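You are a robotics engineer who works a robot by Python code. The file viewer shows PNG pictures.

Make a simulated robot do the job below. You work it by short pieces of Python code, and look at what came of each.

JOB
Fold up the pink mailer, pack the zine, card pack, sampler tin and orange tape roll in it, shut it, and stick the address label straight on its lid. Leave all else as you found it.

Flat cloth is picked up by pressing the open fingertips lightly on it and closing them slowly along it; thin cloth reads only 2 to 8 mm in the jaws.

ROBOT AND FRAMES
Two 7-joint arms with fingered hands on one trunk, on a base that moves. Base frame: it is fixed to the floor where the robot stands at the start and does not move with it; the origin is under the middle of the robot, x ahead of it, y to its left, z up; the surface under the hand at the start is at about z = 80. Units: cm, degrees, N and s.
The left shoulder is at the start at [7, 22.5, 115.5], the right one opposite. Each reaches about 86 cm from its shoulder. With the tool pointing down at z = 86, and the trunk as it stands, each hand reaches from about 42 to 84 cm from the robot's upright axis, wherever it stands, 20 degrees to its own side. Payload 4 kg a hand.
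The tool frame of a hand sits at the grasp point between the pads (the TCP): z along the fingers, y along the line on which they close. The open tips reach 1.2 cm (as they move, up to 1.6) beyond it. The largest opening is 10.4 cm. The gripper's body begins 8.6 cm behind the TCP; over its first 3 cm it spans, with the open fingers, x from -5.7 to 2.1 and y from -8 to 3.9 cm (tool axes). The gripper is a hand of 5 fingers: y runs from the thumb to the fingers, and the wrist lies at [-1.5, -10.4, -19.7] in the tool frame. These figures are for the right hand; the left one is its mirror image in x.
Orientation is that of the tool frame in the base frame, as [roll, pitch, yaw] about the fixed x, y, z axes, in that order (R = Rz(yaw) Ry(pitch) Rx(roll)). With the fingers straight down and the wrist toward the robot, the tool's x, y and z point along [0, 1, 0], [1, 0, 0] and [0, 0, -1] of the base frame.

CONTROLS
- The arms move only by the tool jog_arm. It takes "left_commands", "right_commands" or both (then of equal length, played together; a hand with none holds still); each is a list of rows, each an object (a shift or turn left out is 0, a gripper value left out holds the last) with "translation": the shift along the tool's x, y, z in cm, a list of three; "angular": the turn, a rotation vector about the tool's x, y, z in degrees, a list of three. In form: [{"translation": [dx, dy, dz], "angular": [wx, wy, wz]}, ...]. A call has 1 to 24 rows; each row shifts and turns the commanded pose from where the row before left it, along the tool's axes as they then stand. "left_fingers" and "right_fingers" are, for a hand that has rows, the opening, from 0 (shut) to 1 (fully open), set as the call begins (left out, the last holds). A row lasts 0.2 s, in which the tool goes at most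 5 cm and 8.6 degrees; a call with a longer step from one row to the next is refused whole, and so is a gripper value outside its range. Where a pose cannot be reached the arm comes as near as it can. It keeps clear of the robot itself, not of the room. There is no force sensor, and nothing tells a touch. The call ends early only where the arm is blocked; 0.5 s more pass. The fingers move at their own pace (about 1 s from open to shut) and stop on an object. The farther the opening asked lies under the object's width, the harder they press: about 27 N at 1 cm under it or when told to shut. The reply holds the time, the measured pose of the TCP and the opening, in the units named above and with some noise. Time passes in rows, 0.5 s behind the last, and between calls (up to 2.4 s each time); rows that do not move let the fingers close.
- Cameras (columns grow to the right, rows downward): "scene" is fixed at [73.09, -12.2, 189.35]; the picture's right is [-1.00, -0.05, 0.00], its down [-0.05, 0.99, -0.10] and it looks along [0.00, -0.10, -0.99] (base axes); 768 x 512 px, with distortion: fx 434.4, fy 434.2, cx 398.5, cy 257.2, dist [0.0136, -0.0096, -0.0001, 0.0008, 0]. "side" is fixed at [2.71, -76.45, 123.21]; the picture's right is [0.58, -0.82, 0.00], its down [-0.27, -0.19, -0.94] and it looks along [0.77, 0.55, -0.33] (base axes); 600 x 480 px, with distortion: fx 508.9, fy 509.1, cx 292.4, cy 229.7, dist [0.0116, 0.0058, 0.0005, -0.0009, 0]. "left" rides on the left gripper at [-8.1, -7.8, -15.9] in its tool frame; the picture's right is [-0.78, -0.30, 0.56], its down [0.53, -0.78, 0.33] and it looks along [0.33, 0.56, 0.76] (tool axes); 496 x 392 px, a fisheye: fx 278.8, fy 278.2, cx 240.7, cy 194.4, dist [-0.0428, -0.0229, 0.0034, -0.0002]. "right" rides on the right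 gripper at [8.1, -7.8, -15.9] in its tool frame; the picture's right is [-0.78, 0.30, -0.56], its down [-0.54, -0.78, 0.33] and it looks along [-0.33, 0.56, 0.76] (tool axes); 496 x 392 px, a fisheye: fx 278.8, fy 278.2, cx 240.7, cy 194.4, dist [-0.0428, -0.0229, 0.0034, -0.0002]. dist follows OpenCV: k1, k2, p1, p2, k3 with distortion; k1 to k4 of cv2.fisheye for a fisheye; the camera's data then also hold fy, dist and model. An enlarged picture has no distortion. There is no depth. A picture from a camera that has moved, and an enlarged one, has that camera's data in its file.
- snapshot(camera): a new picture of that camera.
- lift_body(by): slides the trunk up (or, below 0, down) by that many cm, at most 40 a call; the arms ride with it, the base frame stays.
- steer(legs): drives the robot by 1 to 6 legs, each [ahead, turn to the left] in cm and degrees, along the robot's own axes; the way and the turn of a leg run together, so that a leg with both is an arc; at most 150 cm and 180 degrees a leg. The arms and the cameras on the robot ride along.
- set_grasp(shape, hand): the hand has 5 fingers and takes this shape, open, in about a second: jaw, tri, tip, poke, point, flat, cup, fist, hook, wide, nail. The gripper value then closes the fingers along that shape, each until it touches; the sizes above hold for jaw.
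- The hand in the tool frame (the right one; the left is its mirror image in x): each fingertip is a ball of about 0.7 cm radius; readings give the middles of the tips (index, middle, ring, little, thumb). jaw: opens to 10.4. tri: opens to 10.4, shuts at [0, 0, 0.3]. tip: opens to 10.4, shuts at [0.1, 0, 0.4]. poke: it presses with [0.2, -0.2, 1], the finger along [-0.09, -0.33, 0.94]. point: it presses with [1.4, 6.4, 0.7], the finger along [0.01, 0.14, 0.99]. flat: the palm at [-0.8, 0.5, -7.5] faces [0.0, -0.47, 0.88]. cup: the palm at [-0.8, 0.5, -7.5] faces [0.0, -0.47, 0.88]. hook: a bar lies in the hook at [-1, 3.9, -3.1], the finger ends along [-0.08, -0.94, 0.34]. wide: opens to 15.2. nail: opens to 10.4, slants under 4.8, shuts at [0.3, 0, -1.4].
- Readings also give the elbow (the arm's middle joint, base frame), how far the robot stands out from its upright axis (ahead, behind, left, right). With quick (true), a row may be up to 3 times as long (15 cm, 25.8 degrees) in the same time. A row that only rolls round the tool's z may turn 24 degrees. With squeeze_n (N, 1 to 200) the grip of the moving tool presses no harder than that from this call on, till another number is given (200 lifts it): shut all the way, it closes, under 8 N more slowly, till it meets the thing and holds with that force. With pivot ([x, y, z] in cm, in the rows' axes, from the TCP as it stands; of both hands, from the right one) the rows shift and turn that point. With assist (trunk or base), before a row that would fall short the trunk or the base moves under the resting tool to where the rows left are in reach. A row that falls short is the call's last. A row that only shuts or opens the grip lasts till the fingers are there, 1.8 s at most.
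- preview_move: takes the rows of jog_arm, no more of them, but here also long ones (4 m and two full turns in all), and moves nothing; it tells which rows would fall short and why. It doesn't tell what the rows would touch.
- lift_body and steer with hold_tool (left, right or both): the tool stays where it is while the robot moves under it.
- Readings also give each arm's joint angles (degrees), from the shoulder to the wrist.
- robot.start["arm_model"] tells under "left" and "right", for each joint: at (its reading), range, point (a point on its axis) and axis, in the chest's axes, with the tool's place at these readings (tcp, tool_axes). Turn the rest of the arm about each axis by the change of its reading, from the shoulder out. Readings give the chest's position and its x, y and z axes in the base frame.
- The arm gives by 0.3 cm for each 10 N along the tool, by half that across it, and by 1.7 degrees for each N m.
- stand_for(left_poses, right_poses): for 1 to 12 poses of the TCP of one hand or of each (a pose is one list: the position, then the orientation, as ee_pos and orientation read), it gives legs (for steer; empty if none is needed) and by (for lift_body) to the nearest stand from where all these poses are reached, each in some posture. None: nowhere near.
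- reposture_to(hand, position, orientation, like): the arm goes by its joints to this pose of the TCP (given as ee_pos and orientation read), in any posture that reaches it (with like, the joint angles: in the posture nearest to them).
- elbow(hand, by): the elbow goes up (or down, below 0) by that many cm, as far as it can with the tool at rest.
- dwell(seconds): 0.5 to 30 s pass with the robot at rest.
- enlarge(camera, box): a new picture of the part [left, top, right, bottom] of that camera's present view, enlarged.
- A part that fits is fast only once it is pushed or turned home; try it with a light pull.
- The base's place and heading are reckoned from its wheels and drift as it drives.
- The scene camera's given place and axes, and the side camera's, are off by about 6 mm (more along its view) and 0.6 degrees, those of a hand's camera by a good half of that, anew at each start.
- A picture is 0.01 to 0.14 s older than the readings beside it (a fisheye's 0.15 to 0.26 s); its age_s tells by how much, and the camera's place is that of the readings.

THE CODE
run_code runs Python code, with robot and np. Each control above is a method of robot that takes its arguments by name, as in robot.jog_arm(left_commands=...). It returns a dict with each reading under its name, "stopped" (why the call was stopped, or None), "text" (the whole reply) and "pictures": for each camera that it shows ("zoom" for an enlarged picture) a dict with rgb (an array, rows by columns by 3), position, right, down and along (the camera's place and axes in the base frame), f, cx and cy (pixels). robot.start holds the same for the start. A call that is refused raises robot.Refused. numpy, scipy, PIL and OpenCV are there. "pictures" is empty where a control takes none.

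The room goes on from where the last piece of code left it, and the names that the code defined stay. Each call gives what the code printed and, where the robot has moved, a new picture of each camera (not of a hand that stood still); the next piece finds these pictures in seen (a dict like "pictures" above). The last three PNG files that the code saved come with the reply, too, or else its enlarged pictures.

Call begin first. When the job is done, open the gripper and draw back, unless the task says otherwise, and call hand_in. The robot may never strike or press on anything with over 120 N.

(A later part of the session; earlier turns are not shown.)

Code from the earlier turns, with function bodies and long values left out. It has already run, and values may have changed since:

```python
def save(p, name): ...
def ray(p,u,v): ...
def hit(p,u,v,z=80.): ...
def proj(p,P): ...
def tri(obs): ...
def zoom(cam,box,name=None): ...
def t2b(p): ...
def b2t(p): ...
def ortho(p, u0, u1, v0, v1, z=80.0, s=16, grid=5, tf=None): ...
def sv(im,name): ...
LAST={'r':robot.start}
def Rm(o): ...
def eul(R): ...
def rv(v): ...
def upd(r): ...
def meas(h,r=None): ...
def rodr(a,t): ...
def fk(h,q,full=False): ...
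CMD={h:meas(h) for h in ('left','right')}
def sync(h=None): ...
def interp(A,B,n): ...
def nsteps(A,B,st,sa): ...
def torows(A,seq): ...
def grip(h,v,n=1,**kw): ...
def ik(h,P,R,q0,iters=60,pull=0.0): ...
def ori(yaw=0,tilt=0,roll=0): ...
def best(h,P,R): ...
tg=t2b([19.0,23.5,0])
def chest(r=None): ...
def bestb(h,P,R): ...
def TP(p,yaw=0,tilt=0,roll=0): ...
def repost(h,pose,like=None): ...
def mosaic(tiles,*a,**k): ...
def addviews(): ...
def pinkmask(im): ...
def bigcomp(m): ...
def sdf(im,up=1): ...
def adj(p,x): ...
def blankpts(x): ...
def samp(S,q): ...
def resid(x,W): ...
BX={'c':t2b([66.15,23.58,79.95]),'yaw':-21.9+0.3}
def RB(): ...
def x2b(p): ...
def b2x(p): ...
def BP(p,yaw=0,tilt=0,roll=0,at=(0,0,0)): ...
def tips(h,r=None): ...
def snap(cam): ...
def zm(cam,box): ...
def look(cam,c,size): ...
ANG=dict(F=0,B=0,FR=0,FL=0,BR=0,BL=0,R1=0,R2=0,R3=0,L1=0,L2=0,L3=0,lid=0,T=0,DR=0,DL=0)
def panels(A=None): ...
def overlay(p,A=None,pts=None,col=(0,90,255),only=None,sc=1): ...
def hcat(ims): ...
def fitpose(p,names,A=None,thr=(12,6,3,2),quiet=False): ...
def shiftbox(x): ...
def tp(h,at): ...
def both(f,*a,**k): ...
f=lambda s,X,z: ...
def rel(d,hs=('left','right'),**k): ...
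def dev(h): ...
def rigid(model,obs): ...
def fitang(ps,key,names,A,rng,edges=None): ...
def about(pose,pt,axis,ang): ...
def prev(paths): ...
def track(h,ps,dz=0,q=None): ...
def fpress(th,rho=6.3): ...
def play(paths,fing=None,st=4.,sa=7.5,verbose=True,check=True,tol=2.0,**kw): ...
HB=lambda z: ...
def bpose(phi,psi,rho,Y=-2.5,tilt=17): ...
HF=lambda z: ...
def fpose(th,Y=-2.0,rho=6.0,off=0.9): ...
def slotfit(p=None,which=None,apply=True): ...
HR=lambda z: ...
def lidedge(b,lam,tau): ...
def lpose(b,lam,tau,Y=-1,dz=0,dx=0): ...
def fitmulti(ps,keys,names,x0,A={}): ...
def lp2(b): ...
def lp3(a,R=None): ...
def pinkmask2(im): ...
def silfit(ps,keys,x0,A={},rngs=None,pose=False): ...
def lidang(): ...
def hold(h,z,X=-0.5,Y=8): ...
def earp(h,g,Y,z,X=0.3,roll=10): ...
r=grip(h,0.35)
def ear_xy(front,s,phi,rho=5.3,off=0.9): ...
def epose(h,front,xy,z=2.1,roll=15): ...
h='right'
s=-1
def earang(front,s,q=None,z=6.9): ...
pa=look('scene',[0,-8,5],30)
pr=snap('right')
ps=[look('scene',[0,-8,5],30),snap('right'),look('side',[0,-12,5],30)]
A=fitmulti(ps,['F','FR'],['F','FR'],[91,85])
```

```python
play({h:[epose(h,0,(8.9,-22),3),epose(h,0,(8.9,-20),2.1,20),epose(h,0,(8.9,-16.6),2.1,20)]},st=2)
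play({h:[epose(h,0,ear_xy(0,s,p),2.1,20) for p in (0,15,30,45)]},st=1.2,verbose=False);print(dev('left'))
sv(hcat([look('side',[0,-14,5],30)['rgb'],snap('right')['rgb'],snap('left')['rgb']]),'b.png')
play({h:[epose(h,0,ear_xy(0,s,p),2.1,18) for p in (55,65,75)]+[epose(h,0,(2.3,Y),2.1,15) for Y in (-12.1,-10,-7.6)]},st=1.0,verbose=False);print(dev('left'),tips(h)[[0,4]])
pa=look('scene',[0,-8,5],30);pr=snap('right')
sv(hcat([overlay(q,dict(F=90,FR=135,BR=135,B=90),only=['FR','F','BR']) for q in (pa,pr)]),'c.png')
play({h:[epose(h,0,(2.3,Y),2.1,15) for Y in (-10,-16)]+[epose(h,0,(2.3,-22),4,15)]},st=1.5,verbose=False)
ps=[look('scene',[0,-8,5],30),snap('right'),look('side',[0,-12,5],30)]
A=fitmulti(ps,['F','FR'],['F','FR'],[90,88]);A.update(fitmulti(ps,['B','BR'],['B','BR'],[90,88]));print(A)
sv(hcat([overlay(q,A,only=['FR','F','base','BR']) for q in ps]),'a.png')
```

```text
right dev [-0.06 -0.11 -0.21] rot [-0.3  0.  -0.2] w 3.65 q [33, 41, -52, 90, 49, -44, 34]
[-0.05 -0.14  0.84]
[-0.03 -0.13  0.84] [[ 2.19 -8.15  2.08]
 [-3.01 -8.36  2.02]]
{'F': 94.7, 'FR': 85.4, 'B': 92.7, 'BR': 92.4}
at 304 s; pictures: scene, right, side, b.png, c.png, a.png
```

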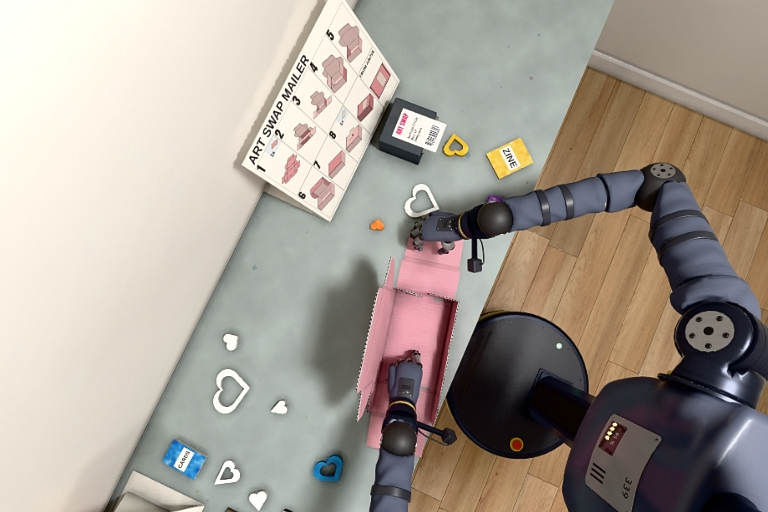

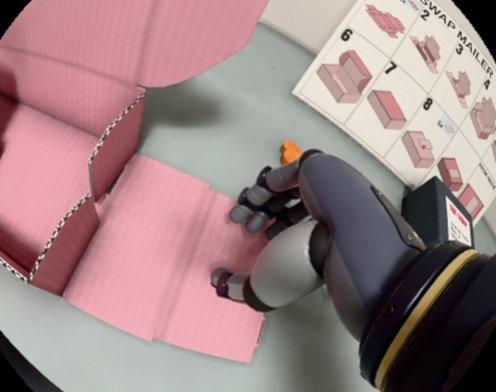

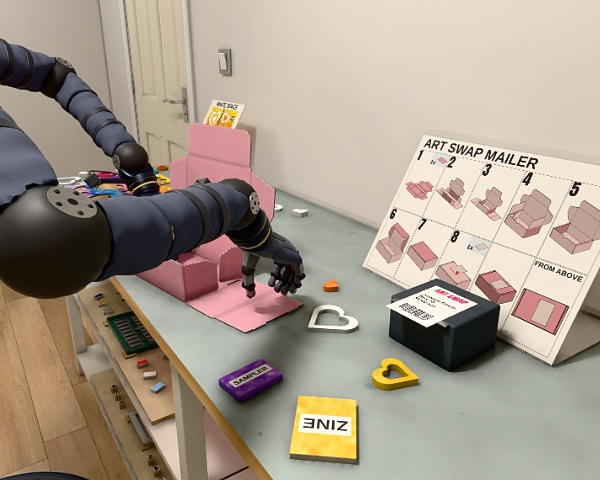

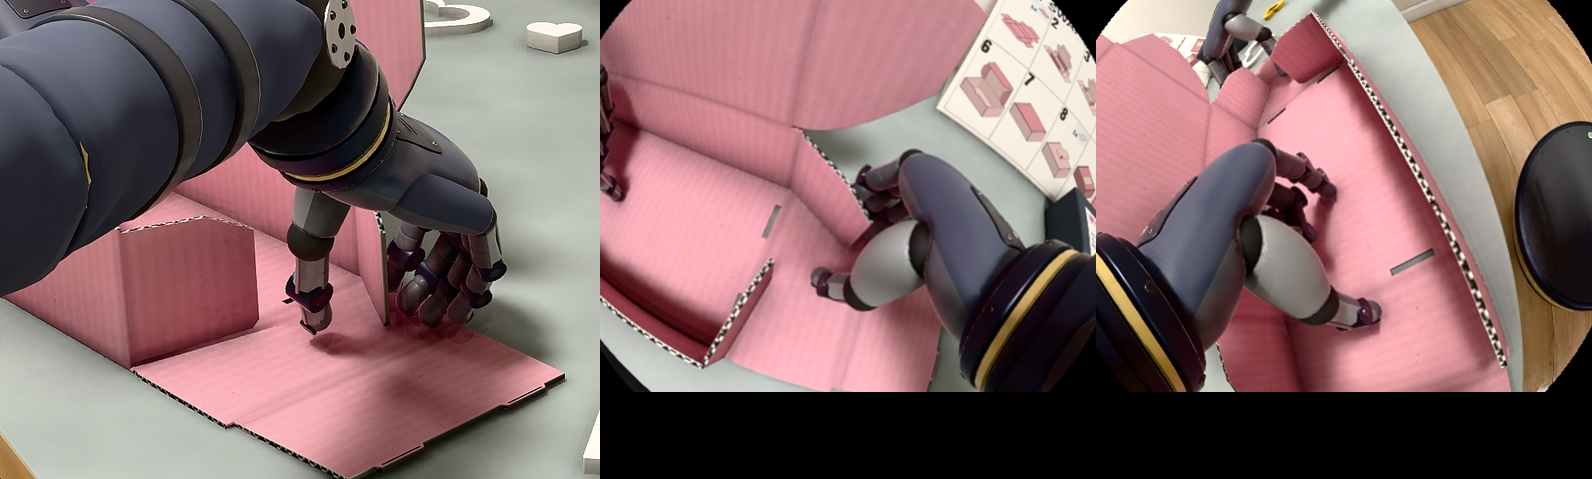

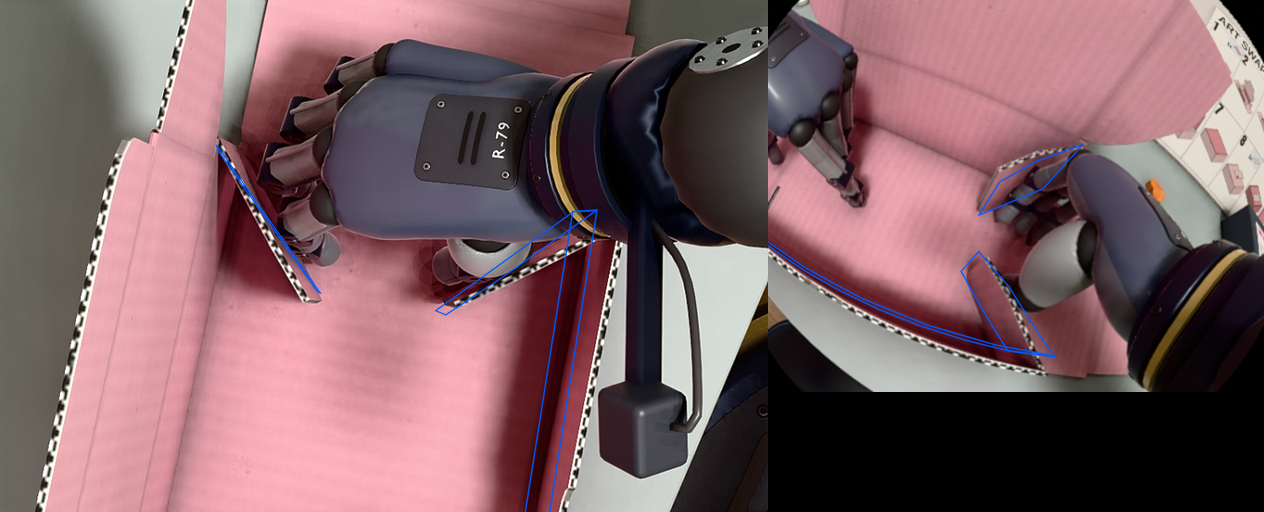

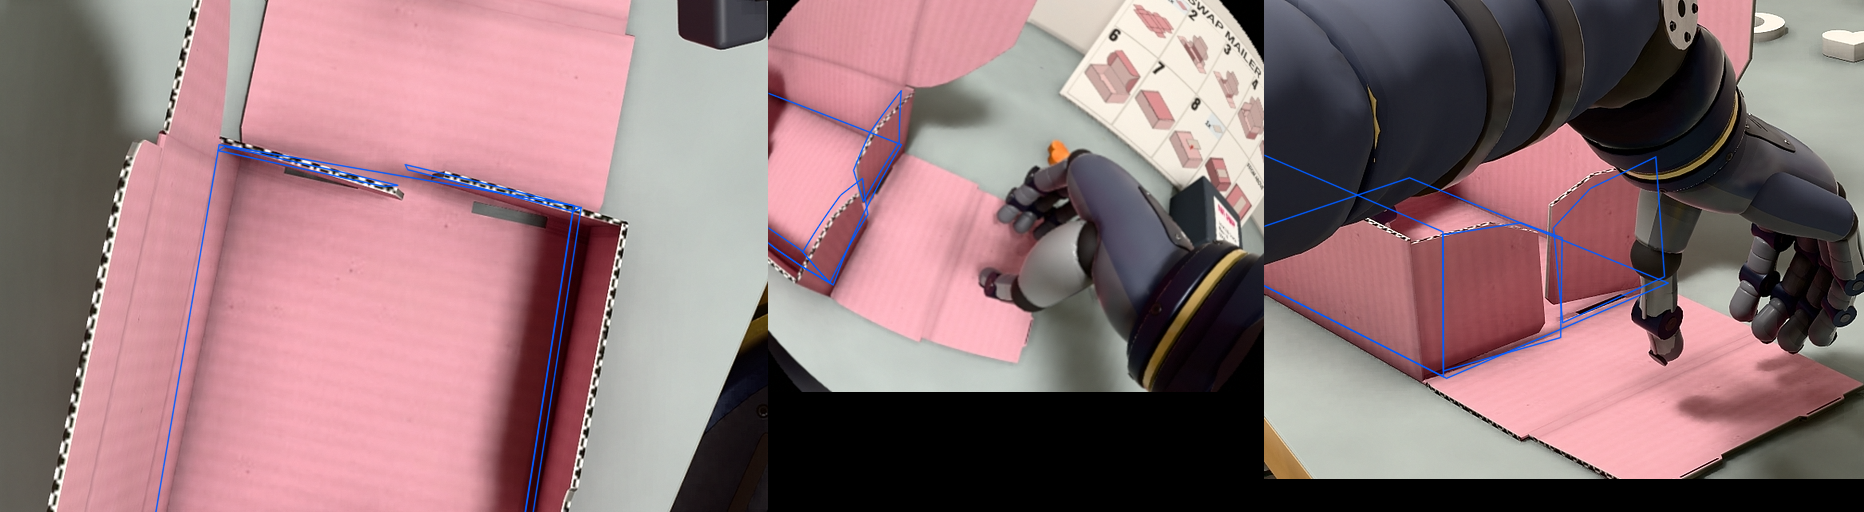

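```python
p=ps[0]
def hb(p,u,v,z): return b2x(hit(p,u,v,BX['c'][2]+z))
print(hb(p,509,215,0.27),hb(p,626,224,7.5),hb(p,563,500,7.5))
p2=look('scene',[0,0,3],62)
A=silfit([p2,look('side',[0,-5,8],50),snap('right')],['B','lid'],[83,0],A=dict(F=90,FR=82,BR=95),pose=True);print(A)
shiftbox(A.pop('pose'));ANG.update(A)
slotfit(apply=False)
ps=[look('scene',[0,-8,5],30),snap('right'),look('side',[0,-12,5],30)]
A=fitmulti(ps,['F','FR'],['F','FR'],[88,84]);A.update(fitmulti(ps,['BR'],['BR'],[95]));print(A);ANG.update(A)
sv(hcat([overlay(q) for q in ps]),'a.png')
```

```text
[ -4.78 -10.61   0.27] [ -8.48 -10.86   7.5 ] [-7.74 -0.32  7.5 ]
{'B': 82.8, 'lid': 1.7, 'pose': array([-0.52, -0.33, -1.97])}
slots [[-3.81, -10.45]]
{'F': 89.3, 'FR': 88.6, 'BR': 98.8}
at 304 s; pictures: a.png
```

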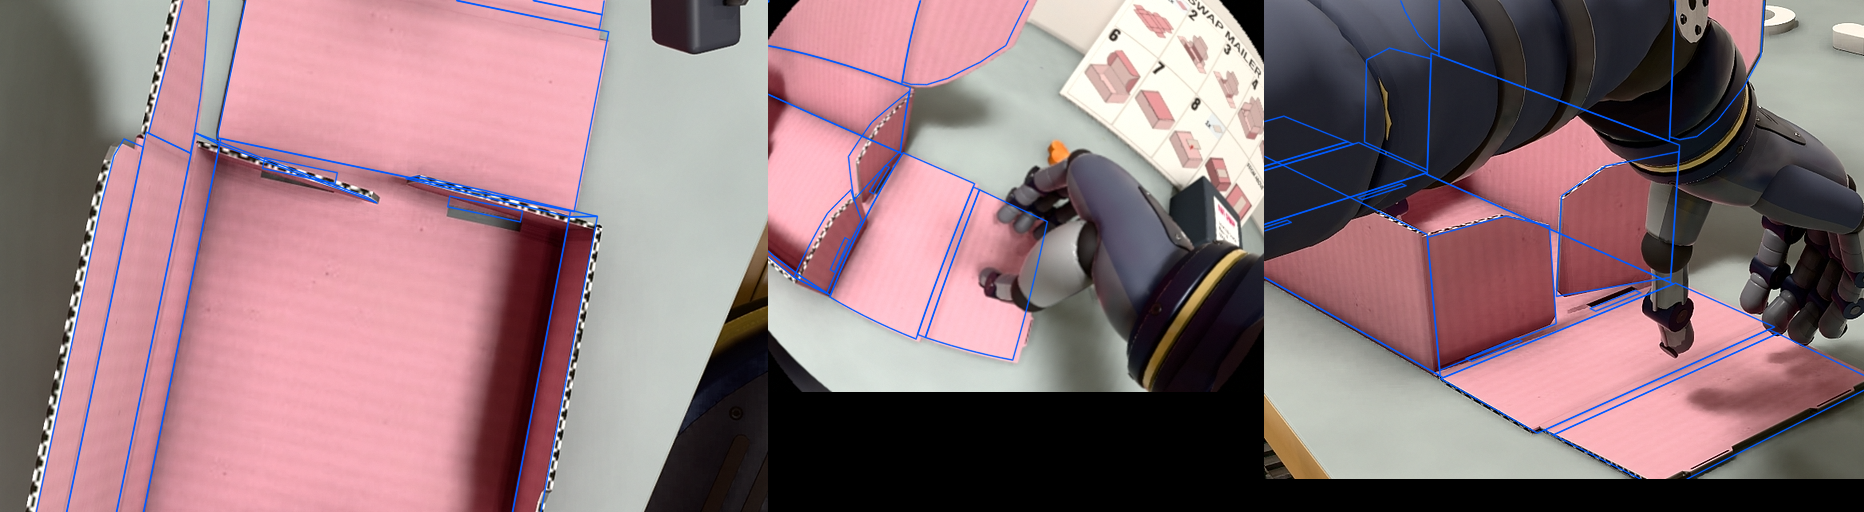

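```python
shiftbox([0.05,0.37,0])
l=CMD['left']
play({'left':[(l[0]+[0,0,11],l[1]),BP([-3,22,16],-40,0)],'right':[BP([-1,-22,14],20,0,10),BP([-2,-16,16],70,0)]},verbose=False)
upd(robot.set_grasp(shape='jaw',hand='left'));upd(robot.set_grasp(shape='tip',hand='right'))
play({'left':[epose('left',1,(-8.7,24),9)]},fing={'left':0.35})
slotfit()
ps=[look('scene',[0,0,5],45),snap('right'),snap('left')]
A=fitmulti(ps,['F','FR'],['F','FR','FL'],[88,84]);A.update(fitmulti(ps,['B','BR'],['B','BR','BL'],[83,95]));print(A);ANG.update(A)
sv(hcat([overlay(q) for q in ps]),'a.png')
play({'right':[hold('right',12,Y=3),hold('right',1.4,Y=3)]},fing={'right':0.8},verbose=False);play({'right':[hold('right',0.3,Y=3)]})
```

```text
left hand would fall short: row 11 (row 11: joint 4 at its end (1 is at the shoulder); short by 1.0 cm and 3.0 degrees; the last pose is in reach with the trunk moved by 5.0 cm; with assist the robot looks for a place from which the rows are in reach)
left fingertips at the last pose, as now bent (base frame): [[70.8, 15.3, 95.6], [68.0, 19.9, 100.8], [69.1, 21.1, 101.6], [69.8, 21.9, 102.2], [64.4, 22.8, 95.7]]
right fingertips at the last pose, as now bent (base frame): [[63.2, -16.4, 95.5], [64.7, -17.2, 95.5], [66.2, -17.9, 95.9], [67.6, -18.5, 97.1], [61.1, -21.1, 95.6]]
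Traceback (most recent call last):
  File "code53", line 4, in <module>
    play({'left':[(l[0]+[0,0,11],l[1]),BP([-3,22,16],-40,0)],'right':[BP([-1,-22,14],20,0,10),BP([-2,-16,16],70,0)]},verbose=False)
    ~~~~^^^^^^^^^^^^^^^^^^^^^^^^^^^^^^^^^^^^^^^^^^^^^^^^^^^^^^^^^^^^^^^^^^^^^^^^^^^^^^^^^^^^^^^^^^^^^^^^^^^^^^^^^^^^^^^^^^^^^^^^^^^
  File "code25", line 12, in play
    if not t.startswith('every row is in reach'): print(t);raise RuntimeError('preview')
                                                           ^^^^^^^^^^^^^^^^^^^^^^^^^^^^^
RuntimeError: preview
at 304 s; pictures: scene, side
```

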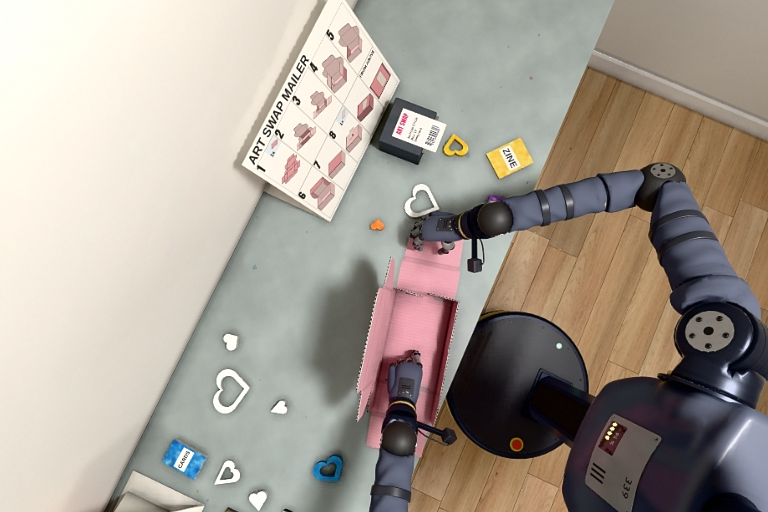

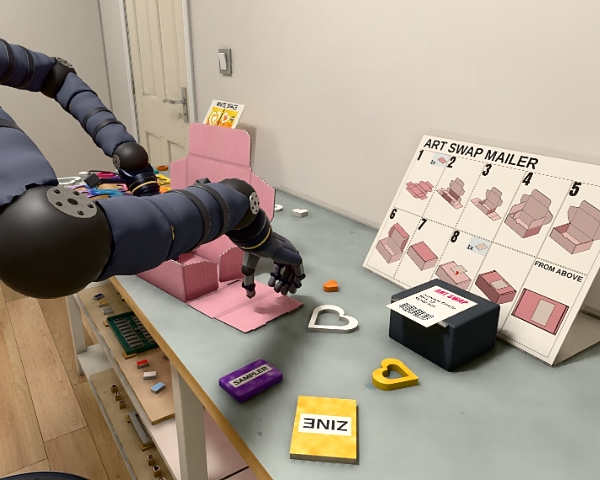

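```python
l=CMD['left']
play({'left':[(l[0]+[0,0,11],l[1])],'right':[BP([-1,-22,9],20,0,10)]},verbose=False)
upd(robot.lift_body(by=7));sync()
play({'left':[BP([-2,24,15],-40,0)],'right':[BP([-2,-16,16],70,0)]})
upd(robot.set_grasp(shape='jaw',hand='left'));upd(robot.set_grasp(shape='tip',hand='right'))
play({'left':[epose('left',1,(-8.7,24),9)]},fing={'left':0.35})
slotfit()
ps=[look('scene',[0,0,5],45),snap('right'),snap('left')]
A=fitmulti(ps,['F','FR'],['F','FR','FL'],[88,84]);A.update(fitmulti(ps,['B','BR'],['B','BR','BL'],[83,95]));print(A);ANG.update(A)
sv(hcat([overlay(q) for q in ps]),'a.png')
```

```text
left dev [-0.19 -0.02  0.1 ] rot [-0.  -0.  -0.2] w 8.21 q [62, 75, -102, 136, 20, -46, 62]
right dev [0.09 0.06 0.33] rot [0.4 0.1 0. ] w 3.67 q [45, 51, -58, 101, 90, -63, -48]
left dev [ 0.06 -0.02  0.2 ] rot [-0.1 -0.1  0.2] w 3.54 q [39, 67, -101, 136, -11, -71, 123]
slots [[3.94, 10.83], [-3.86, 10.85]]
rigid res [0.04 0.04]
shift [ 0.01  0.02 -0.15] -> [63.55 22.04 79.95] -9.2
{'F': 89.0, 'FR': 86.5, 'B': 83.7, 'BR': 94.0}
at 314 s; pictures: scene, right, left, side, a.png
```

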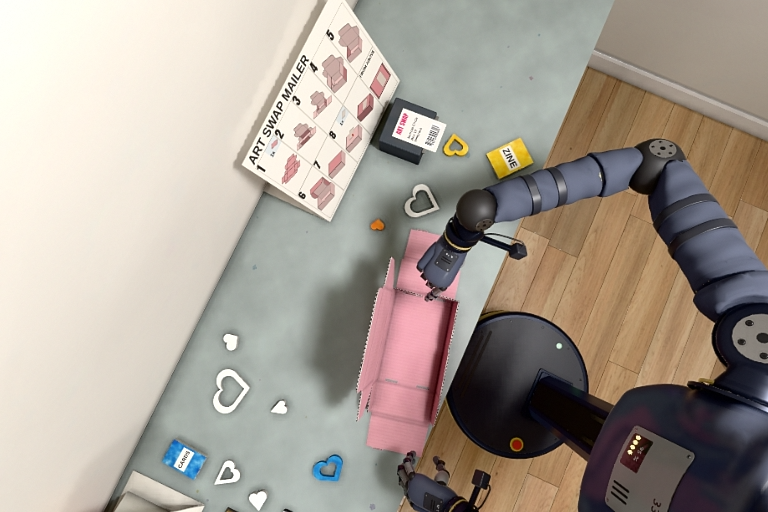

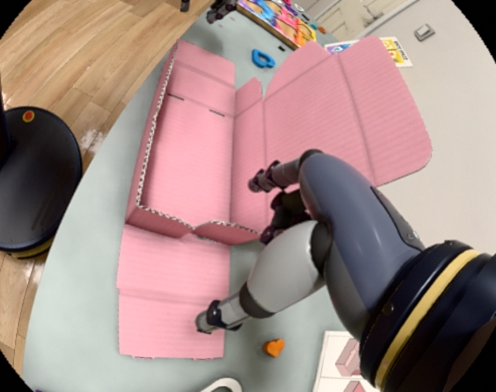

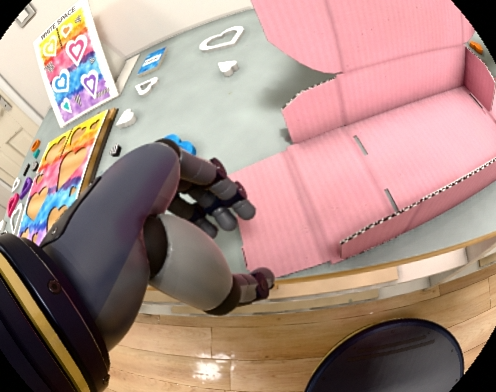

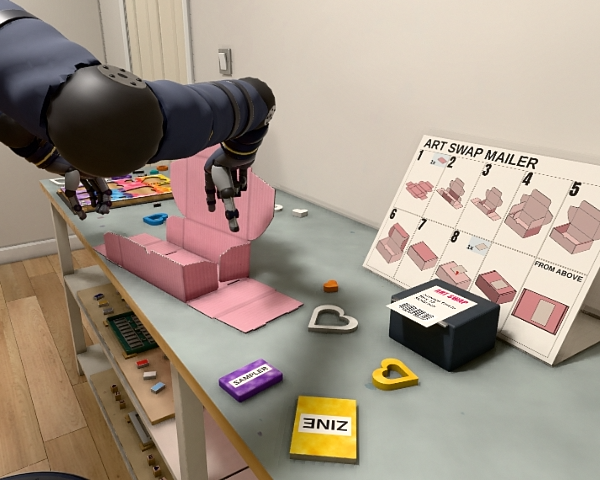

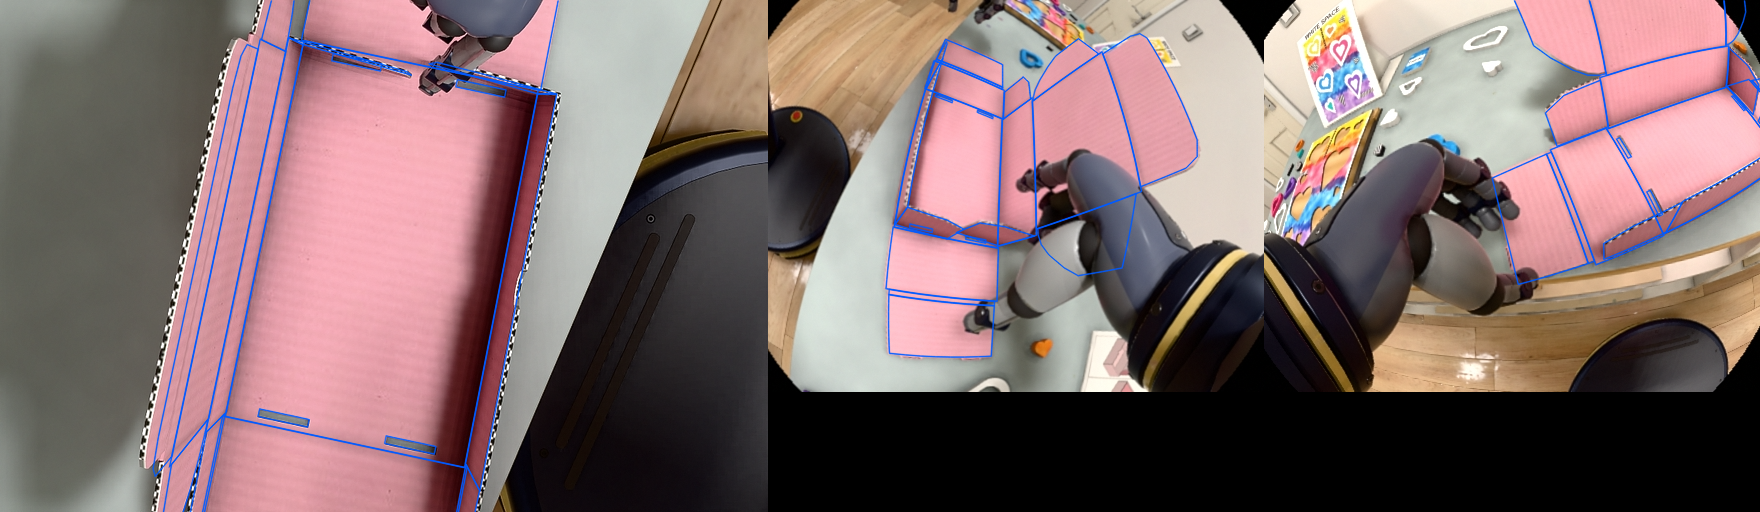

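```python
play({'right':[hold('right',13,Y=3)]},fing={'right':0.8},verbose=False)
play({'right':[hold('right',1.4,Y=3)]},verbose=False);play({'right':[hold('right',0.25,Y=3)]})
h='left';s=1
play({h:[epose(h,1,(-8.8,21),2.1),epose(h,1,(-8.8,16.6))]},st=2)
play({h:[epose(h,1,ear_xy(1,s,p)) for p in (0,15,30,45,55,65,75,85,95,105,113,120,126)]},st=1.2);print(dev('right'))
pa=look('scene',[0,8,5],30);pr=snap(h)
sv(hcat([overlay(q,dict(F=89,FL=130),only=['FL','F']) for q in (pa,pr)]),'b.png')
play({h:[epose(h,1,ear_xy(1,s,p)) for p in (110,95,80)]+[epose(h,1,(-2.5,17)),epose(h,1,(-2,22),4)]},st=1.5,verbose=False)
ps=[look('scene',[0,8,5],30),snap('left'),snap('right')]
A=fitmulti(ps,['F','FL'],['F','FL'],[89,85]);print(A)
sv(hcat([overlay(q,A,only=['FL','F','base','BL','slotL1','slotL-1']) for q in ps]),'a.png')
```

```text
right dev [-0.    0.22  0.82] rot [ 0.3 -0.3  0.2] w 8.4 q [41, 24, -69, 75, 84, -60, -71]
left dev [-0.11  0.25  0.08] rot [ 0.  -0.1  0.2] w 3.67 q [35, 48, -100, 121, -12, -75, 124]
left dev [0.01 0.13 0.05] rot [-0.1 -0.1 -0.1] w 3.55 q [42, 35, -97, 109, -1, -74, 120]
[0.18 0.49 0.92]
{'F': 89.2, 'FL': 84.5}
at 328 s; pictures: scene, right, left, side, b.png, a.png
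```

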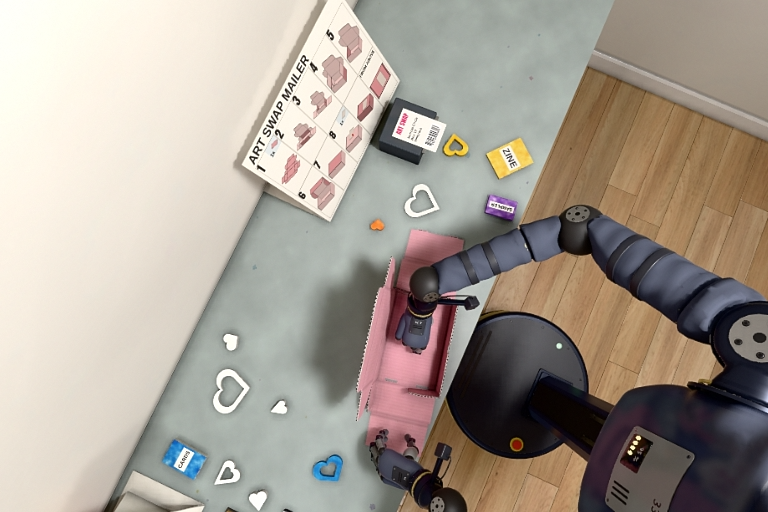

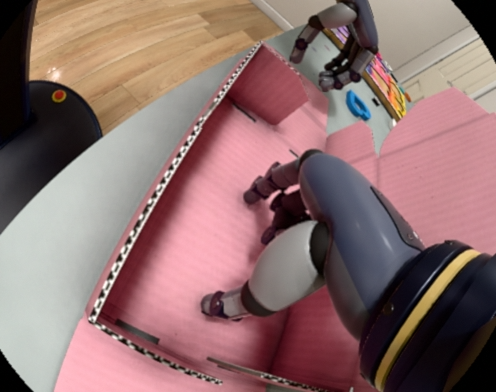

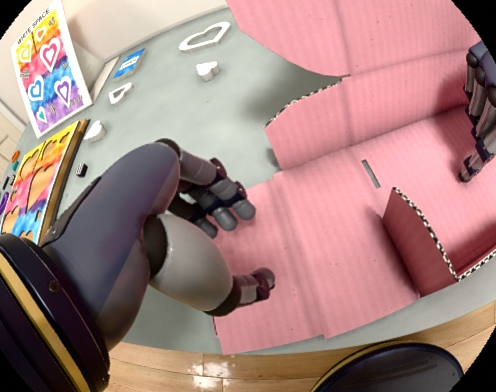

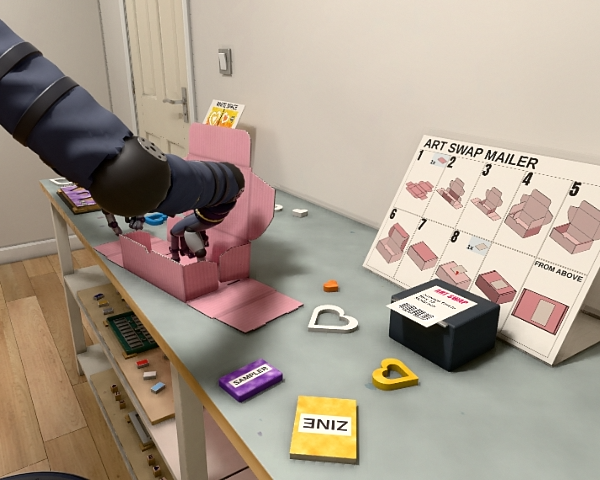

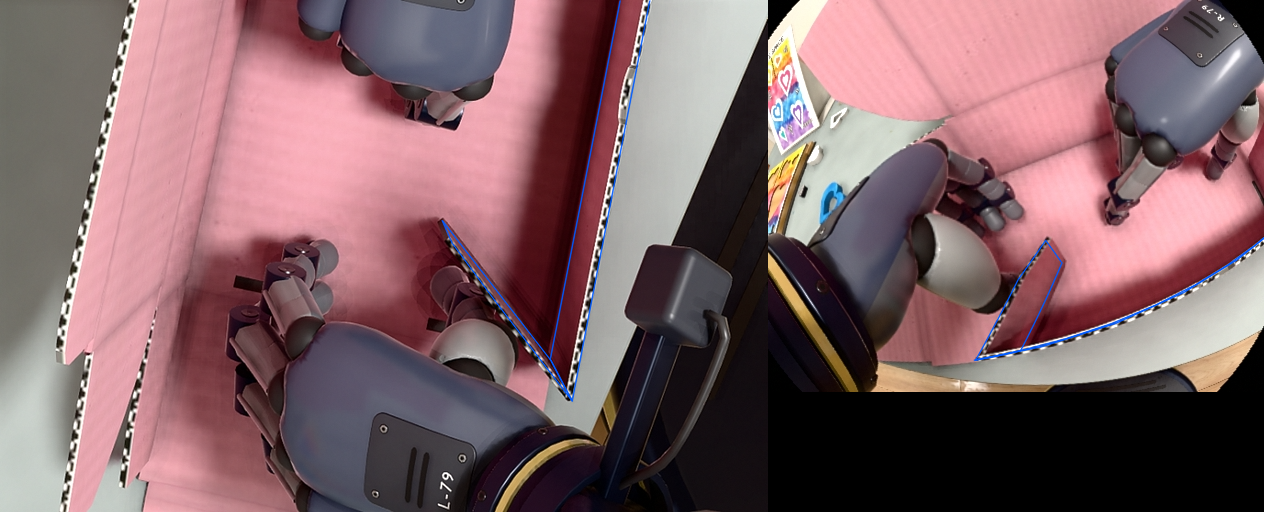

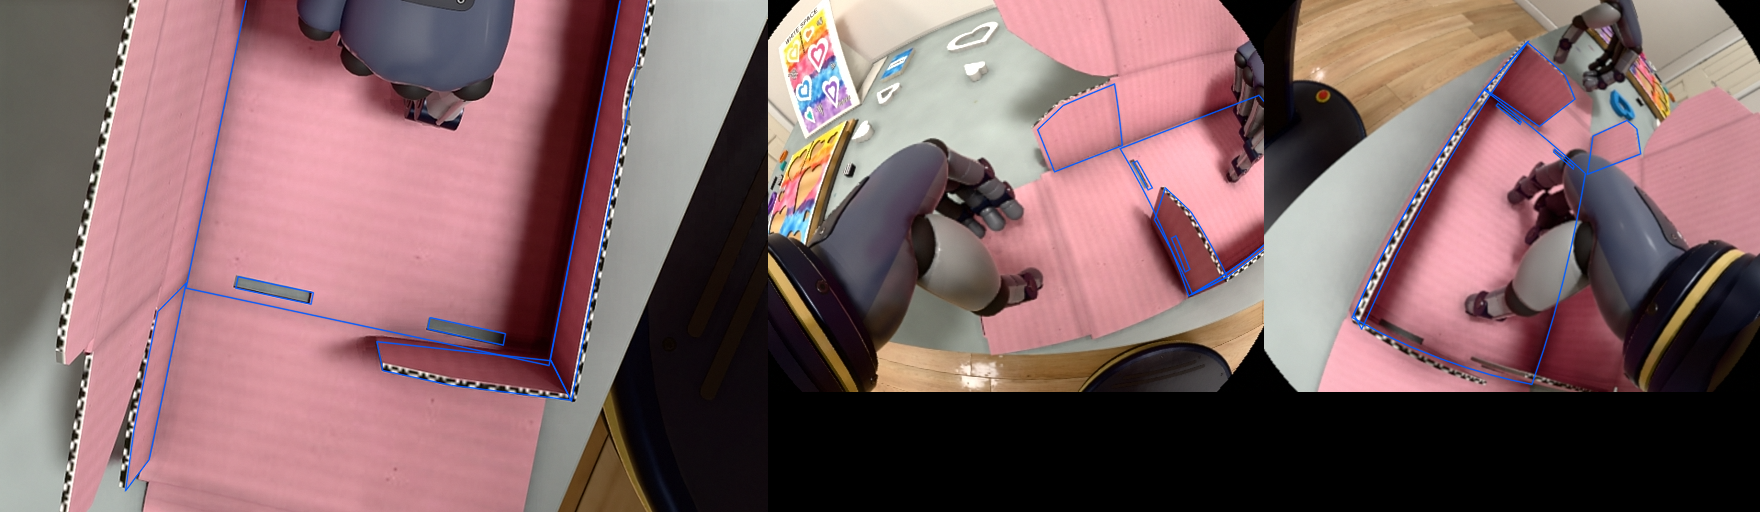

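```python
ANG.update(A)
play({h:[epose(h,0,(9.1,22),3.5),epose(h,0,(9.1,20),2.1,20),epose(h,0,(9.1,16.7),2.1,20)]},st=2)
play({h:[epose(h,0,ear_xy(0,s,p,rho=5.5),2.1,20) for p in (0,15,30,45)]},st=1.2,verbose=False);print(dev('right'))
play({h:[epose(h,0,ear_xy(0,s,p),2.1,18) for p in (55,65,75)]+[epose(h,0,(2.4,Y),2.1,15) for Y in (12.1,10,8.0)]},st=1.0,verbose=False);print(dev('right'),tips(h)[[0,4]])
pa=look('scene',[0,8,5],30);pr=snap(h)
sv(hcat([overlay(q,dict(FL=133,BL=133),only=['FL','F','BL']) for q in (pa,pr)]),'c.png')
play({h:[epose(h,0,(2.3,Y),2.1,15) for Y in (10,16)]+[epose(h,0,(2.3,22),5,15)]},st=1.5,verbose=False)
slotfit()
ps=[look('scene',[0,8,5],30),snap('left'),snap('right')]
A=fitmulti(ps,['F','FL'],['F','FL'],[89,88]);A.update(fitmulti(ps,['B','BL'],['B','BL'],[84,90]));print(A);ANG.update(A)
sv(hcat([overlay(q,A,only=['FL','F','base','BL','slotL1','slotL-1']) for q in ps]),'a.png')
```

```text
left dev [-0.08  0.23 -0.04] rot [ 0.1  0.  -0.1] w 3.79 q [44, 49, -94, 105, 0, -52, 120]
[0.19 0.48 0.92]
[0.18 0.49 0.91] [[ 2.67  8.3   2.16]
 [-2.54  8.55  1.94]]
slots [[3.97, 10.75], [-3.77, 10.79]]
rigid res [0.01 0.01]
shift [ 0.05 -0.05 -0.26] -> [63.61 22.   79.95] -9.4
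{'F': 94.7, 'FL': 91.6, 'B': 90.1, 'BL': 89.6}
at 338 s; pictures: scene, left, side, c.png, a.png
```

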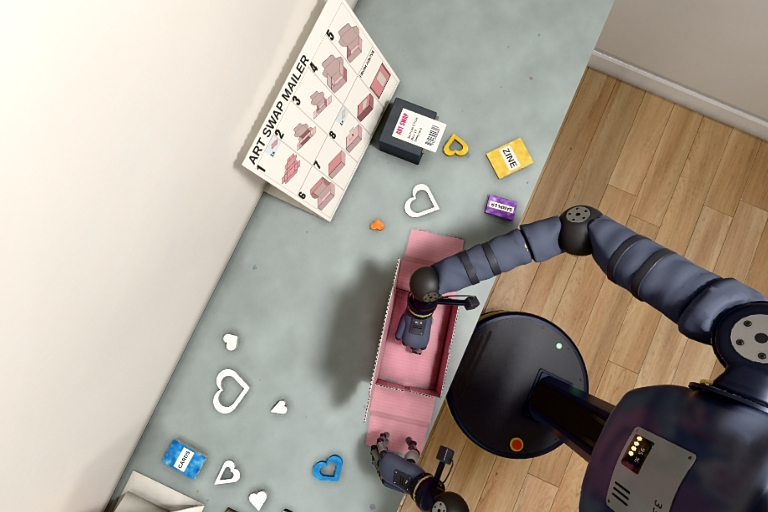

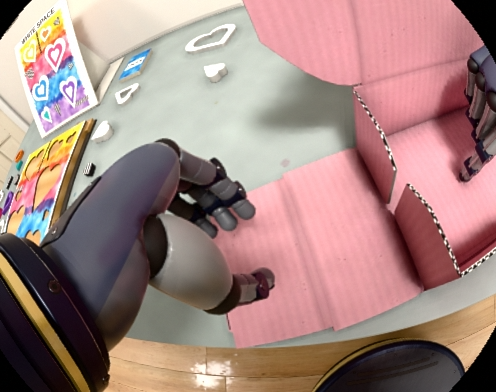

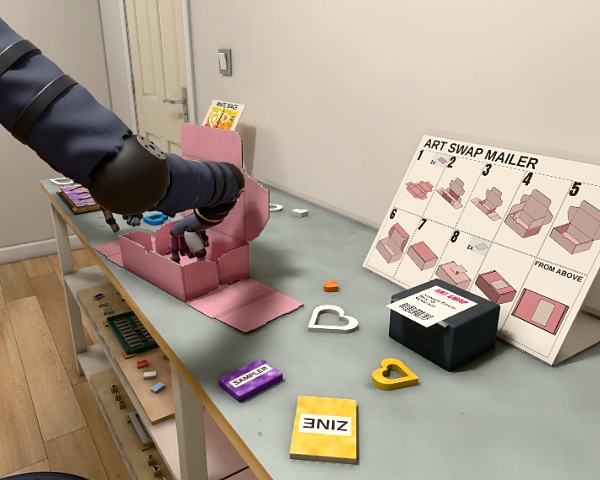

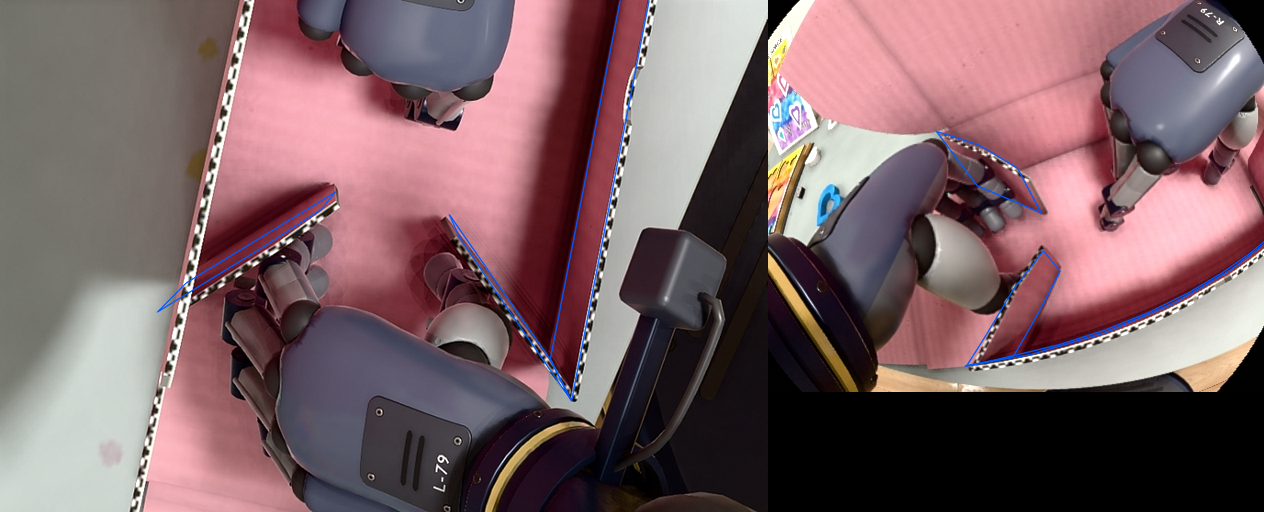

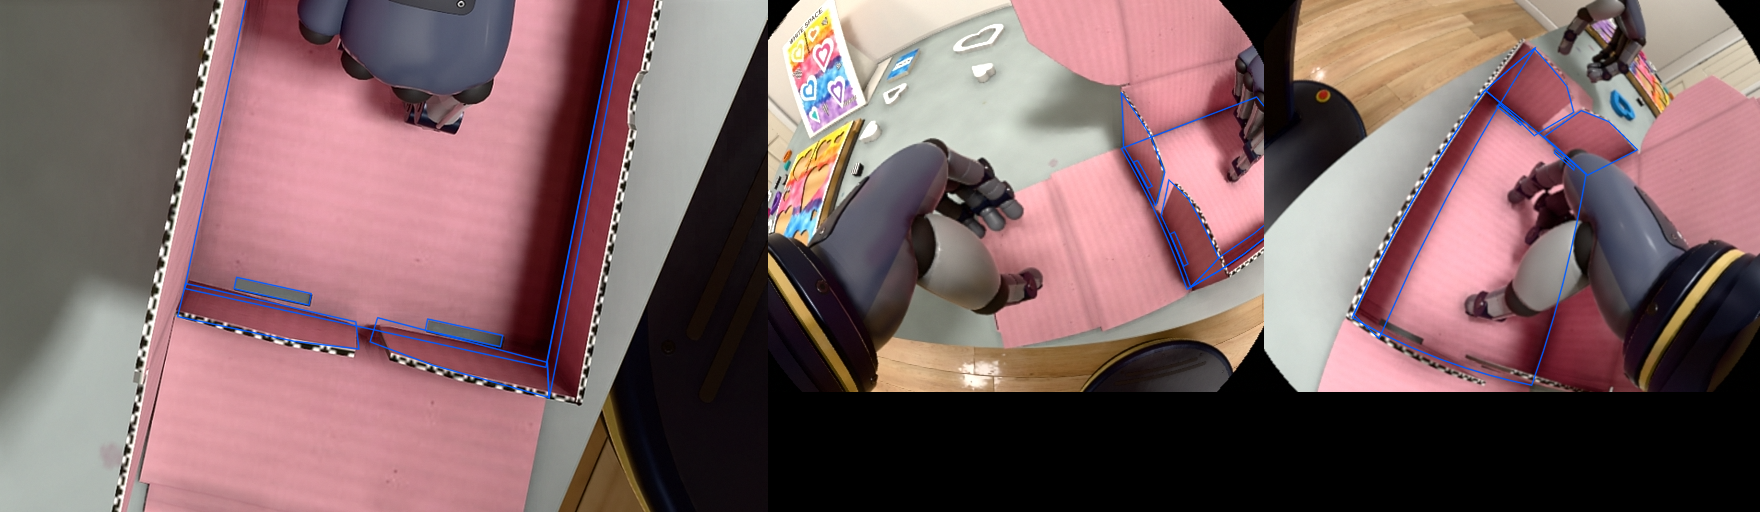

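```python
ANG.update(F=86,FL=90,B=89,BL=88)
c=CMD['right']
play({'right':[(c[0]+[0,0,12],c[1]),BP([-5,-4,15],30,0),BP([-7.65,-2.5,13],0,0)],'left':[epose('left',0,(2,24),10),epose('left',0,(2,28),12),BP([0,32,14],-50,20)]})
upd(robot.set_grasp(shape='jaw',hand='right'));upd(robot.set_grasp(shape='nail',hand='left'))
play({'right':[BP([-7.65,-2.5,11],0,0)],'left':[BP([0,33,12],-70,25)]},fing={'right':0.35,'left':0.45},verbose=False)
play({'right':[BP([-7.65,-2.5,5.2],0,0)]},st=2)
r=grip('right',0,n=3,squeeze_n=15);print(r['right_width'],r['right_fingertips'])
sv(hcat([snap('right')['rgb'],snap('left')['rgb']]),'a.png')
```

```text
right dev [0.07 0.09 0.43] rot [ 0.1 -0.1 -0.3] w 8.65 q [21, 30, -62, 128, 3, -88, 55]
left dev [ 0.03  0.15 -0.18] rot [ 0.1 -0.  -0.1] w 3.64 q [40, 91, -93, 122, -85, -12, 146]
left hand would fall short: row 3 (row 3: joint 1, 7 at its end (1 is at the shoulder); short by 0.9 cm and 7.0 degrees; another posture of the arm reaches the last pose; with assist the robot looks for a place from which the rows are in reach)
left fingertips at the last pose, as now bent (base frame): [[73.6, 24.1, 94.3], [73.1, 31.8, 96.0], [74.6, 32.7, 96.6], [75.7, 33.1, 96.9], [71.7, 34.5, 89.4]]
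right fingertips at the last pose, as now bent (base frame): [[65.1, -4.8, 91.0], [65.0, -6.5, 90.9], [64.7, -8.2, 91.3], [64.2, -9.6, 93.2], [53.4, -3.5, 91.1]]
Traceback (most recent call last):
  File "code57", line 6, in <module>
    play({'right':[BP([-7.65,-2.5,11],0,0)],'left':[BP([0,33,12],-70,25)]},fing={'right':0.35,'left':0.45},verbose=False)
    ~~~~^^^^^^^^^^^^^^^^^^^^^^^^^^^^^^^^^^^^^^^^^^^^^^^^^^^^^^^^^^^^^^^^^^^^^^^^^^^^^^^^^^^^^^^^^^^^^^^^^^^^^^^^^^^^^^^^^
  File "code25", line 12, in play
    if not t.startswith('every row is in reach'): print(t);raise RuntimeError('preview')
                                                           ^^^^^^^^^^^^^^^^^^^^^^^^^^^^^
RuntimeError: preview
at 344 s; pictures: scene, right, left, side
```

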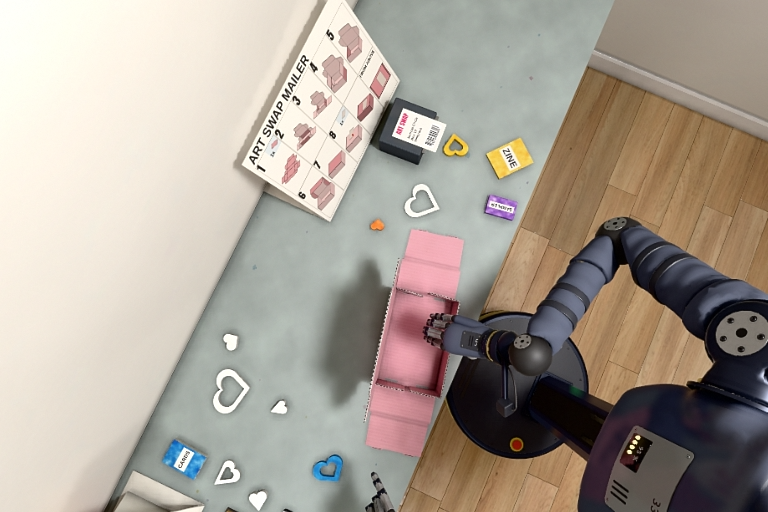

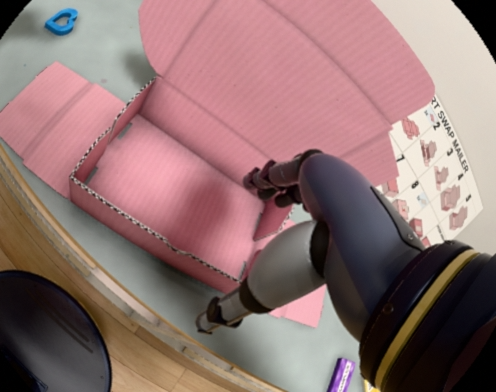

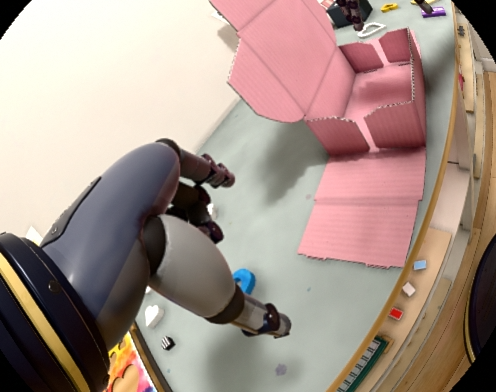

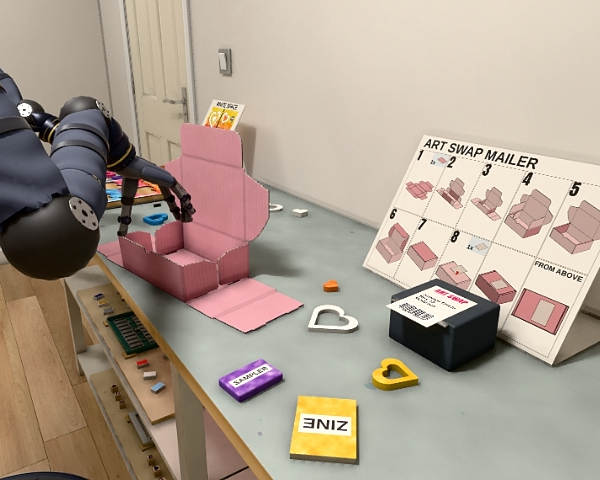

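```python
play({'left':[BP([2,42,22],-45,10)]})
tg=BP([2,42,22],-70,15)
r=repost('left',tg)
play({'right':[BP([-7.65,-2.5,11],0,0)]},fing={'right':0.35},verbose=False)
play({'right':[BP([-7.65,-2.5,5.2],0,0)]},st=2)
r=grip('right',0,n=3,squeeze_n=15);print(r['right_width'],r['right_fingertips'])
sv(hcat([snap('right')['rgb'],snap('left')['rgb']]),'a.png')
```

```text
left hand would fall short: row 3, 4 (row 3: joint 7 at its end (1 is at the shoulder); short by 2.1 cm and 2.0 degrees; another posture of the arm reaches the last pose; with assist the robot looks for a place from which the rows are in reach)
left fingertips at the last pose, as now bent (base frame): [[79.4, 33.2, 102.8], [76.1, 39.4, 106.6], [77.2, 40.7, 107.3], [78.0, 41.5, 107.9], [72.7, 42.6, 100.9]]
Traceback (most recent call last):
  File "code58", line 2, in <module>
    play({'left':[BP([2,42,22],-45,10)]})
    ~~~~^^^^^^^^^^^^^^^^^^^^^^^^^^^^^^^^^
  File "code25", line 12, in play
    if not t.startswith('every row is in reach'): print(t);raise RuntimeError('preview')
                                                           ^^^^^^^^^^^^^^^^^^^^^^^^^^^^^
RuntimeError: preview
at 347 s; pictures: scene, side
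```

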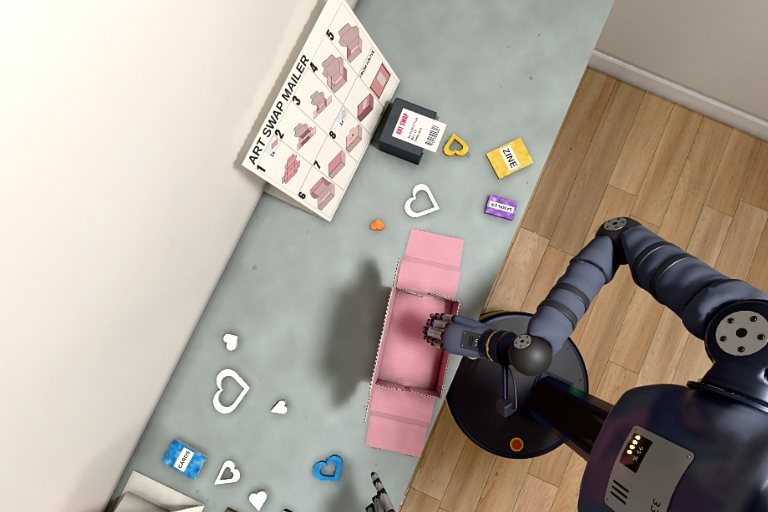

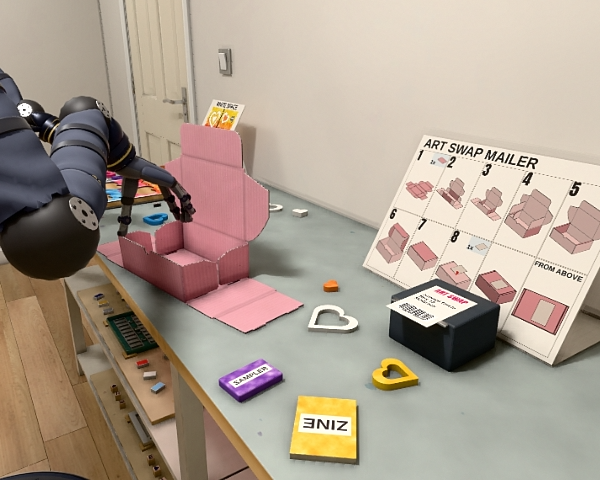

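```python
def jpath(h,q1):
    q0=np.array(LAST['r'][h+'_joint angles']);c,C=chest()
    for t in np.linspace(0,1,7):
        P,R,pts,_=fk(h,q0+(q1-q0)*t,True);print(round(t,2),'tcp',b2x(c+C@P).round(0),'wrist',b2x(c+C@pts[5]).round(0),'cam',b2x(c+C@(P+R@[8.1*(1 if h=='right' else -1),-7.8,-15.9])).round(0))
tg=BP([2,42,22],-70,15)
o=bestb('left',*tg);print(o[0],o[2]);jpath('left',o[0])
```

```text
[-25.41  48.9   35.49 107.76 101.75 -78.52 -63.27] 36.24115497631098
0.0 tcp [ 0. 32. 14.] wrist [-9. 45. 29.] cam [-14.  36.  26.]
0.17 tcp [11. 30. 19.] wrist [-5. 42. 30.] cam [-7. 32. 26.]
0.33 tcp [17. 33. 21.] wrist [-1. 39. 32.] cam [-1. 30. 27.]
0.5 tcp [18. 38. 20.] wrist [ 1. 39. 34.] cam [ 2. 31. 28.]
0.67 tcp [14. 41. 17.] wrist [ 3. 42. 36.] cam [ 1. 34. 30.]
0.83 tcp [ 7. 41. 17.] wrist [ 2. 49. 37.] cam [-4. 41. 33.]
1.0 tcp [ 2. 42. 22.] wrist [-2. 57. 38.] cam [-10.  50.  35.]
at 347 s; pictures: none, as the robot has not moved
```

```python
r=repost('left',tg,like=o[0])
play({'right':[BP([-7.65,-2.5,11],0,0)]},fing={'right':0.35},verbose=False)
play({'right':[BP([-7.65,-2.5,5.2],0,0)]},st=2)
r=grip('right',0,n=3,squeeze_n=15);print(r['right_width'],r['right_fingertips'])
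sv(hcat([snap('right')['rgb'],snap('left')['rgb']]),'a.png')
```

```text
left q [-24.1, 47.7, 35.4, 107.6, 100.7, -79.9, -63.3] elbow(t) [ 19.6   71.83 111.87] err [ 0.06  0.13 -0.03]
right dev [0.1  0.05 0.34] rot [-0.  -0.1 -0.2] w 3.68 q [16, 30, -64, 117, -4, -74, 57]
0.0 [[0.71, 0.38, 0.38], [-1.14, 0.45, 0.28], [-2.64, 0.2, -0.12], [-4.27, 0.11, -1.3], [0.15, -0.95, 0.28]]
at 359 s; pictures: scene, right, left, side, a.png
```

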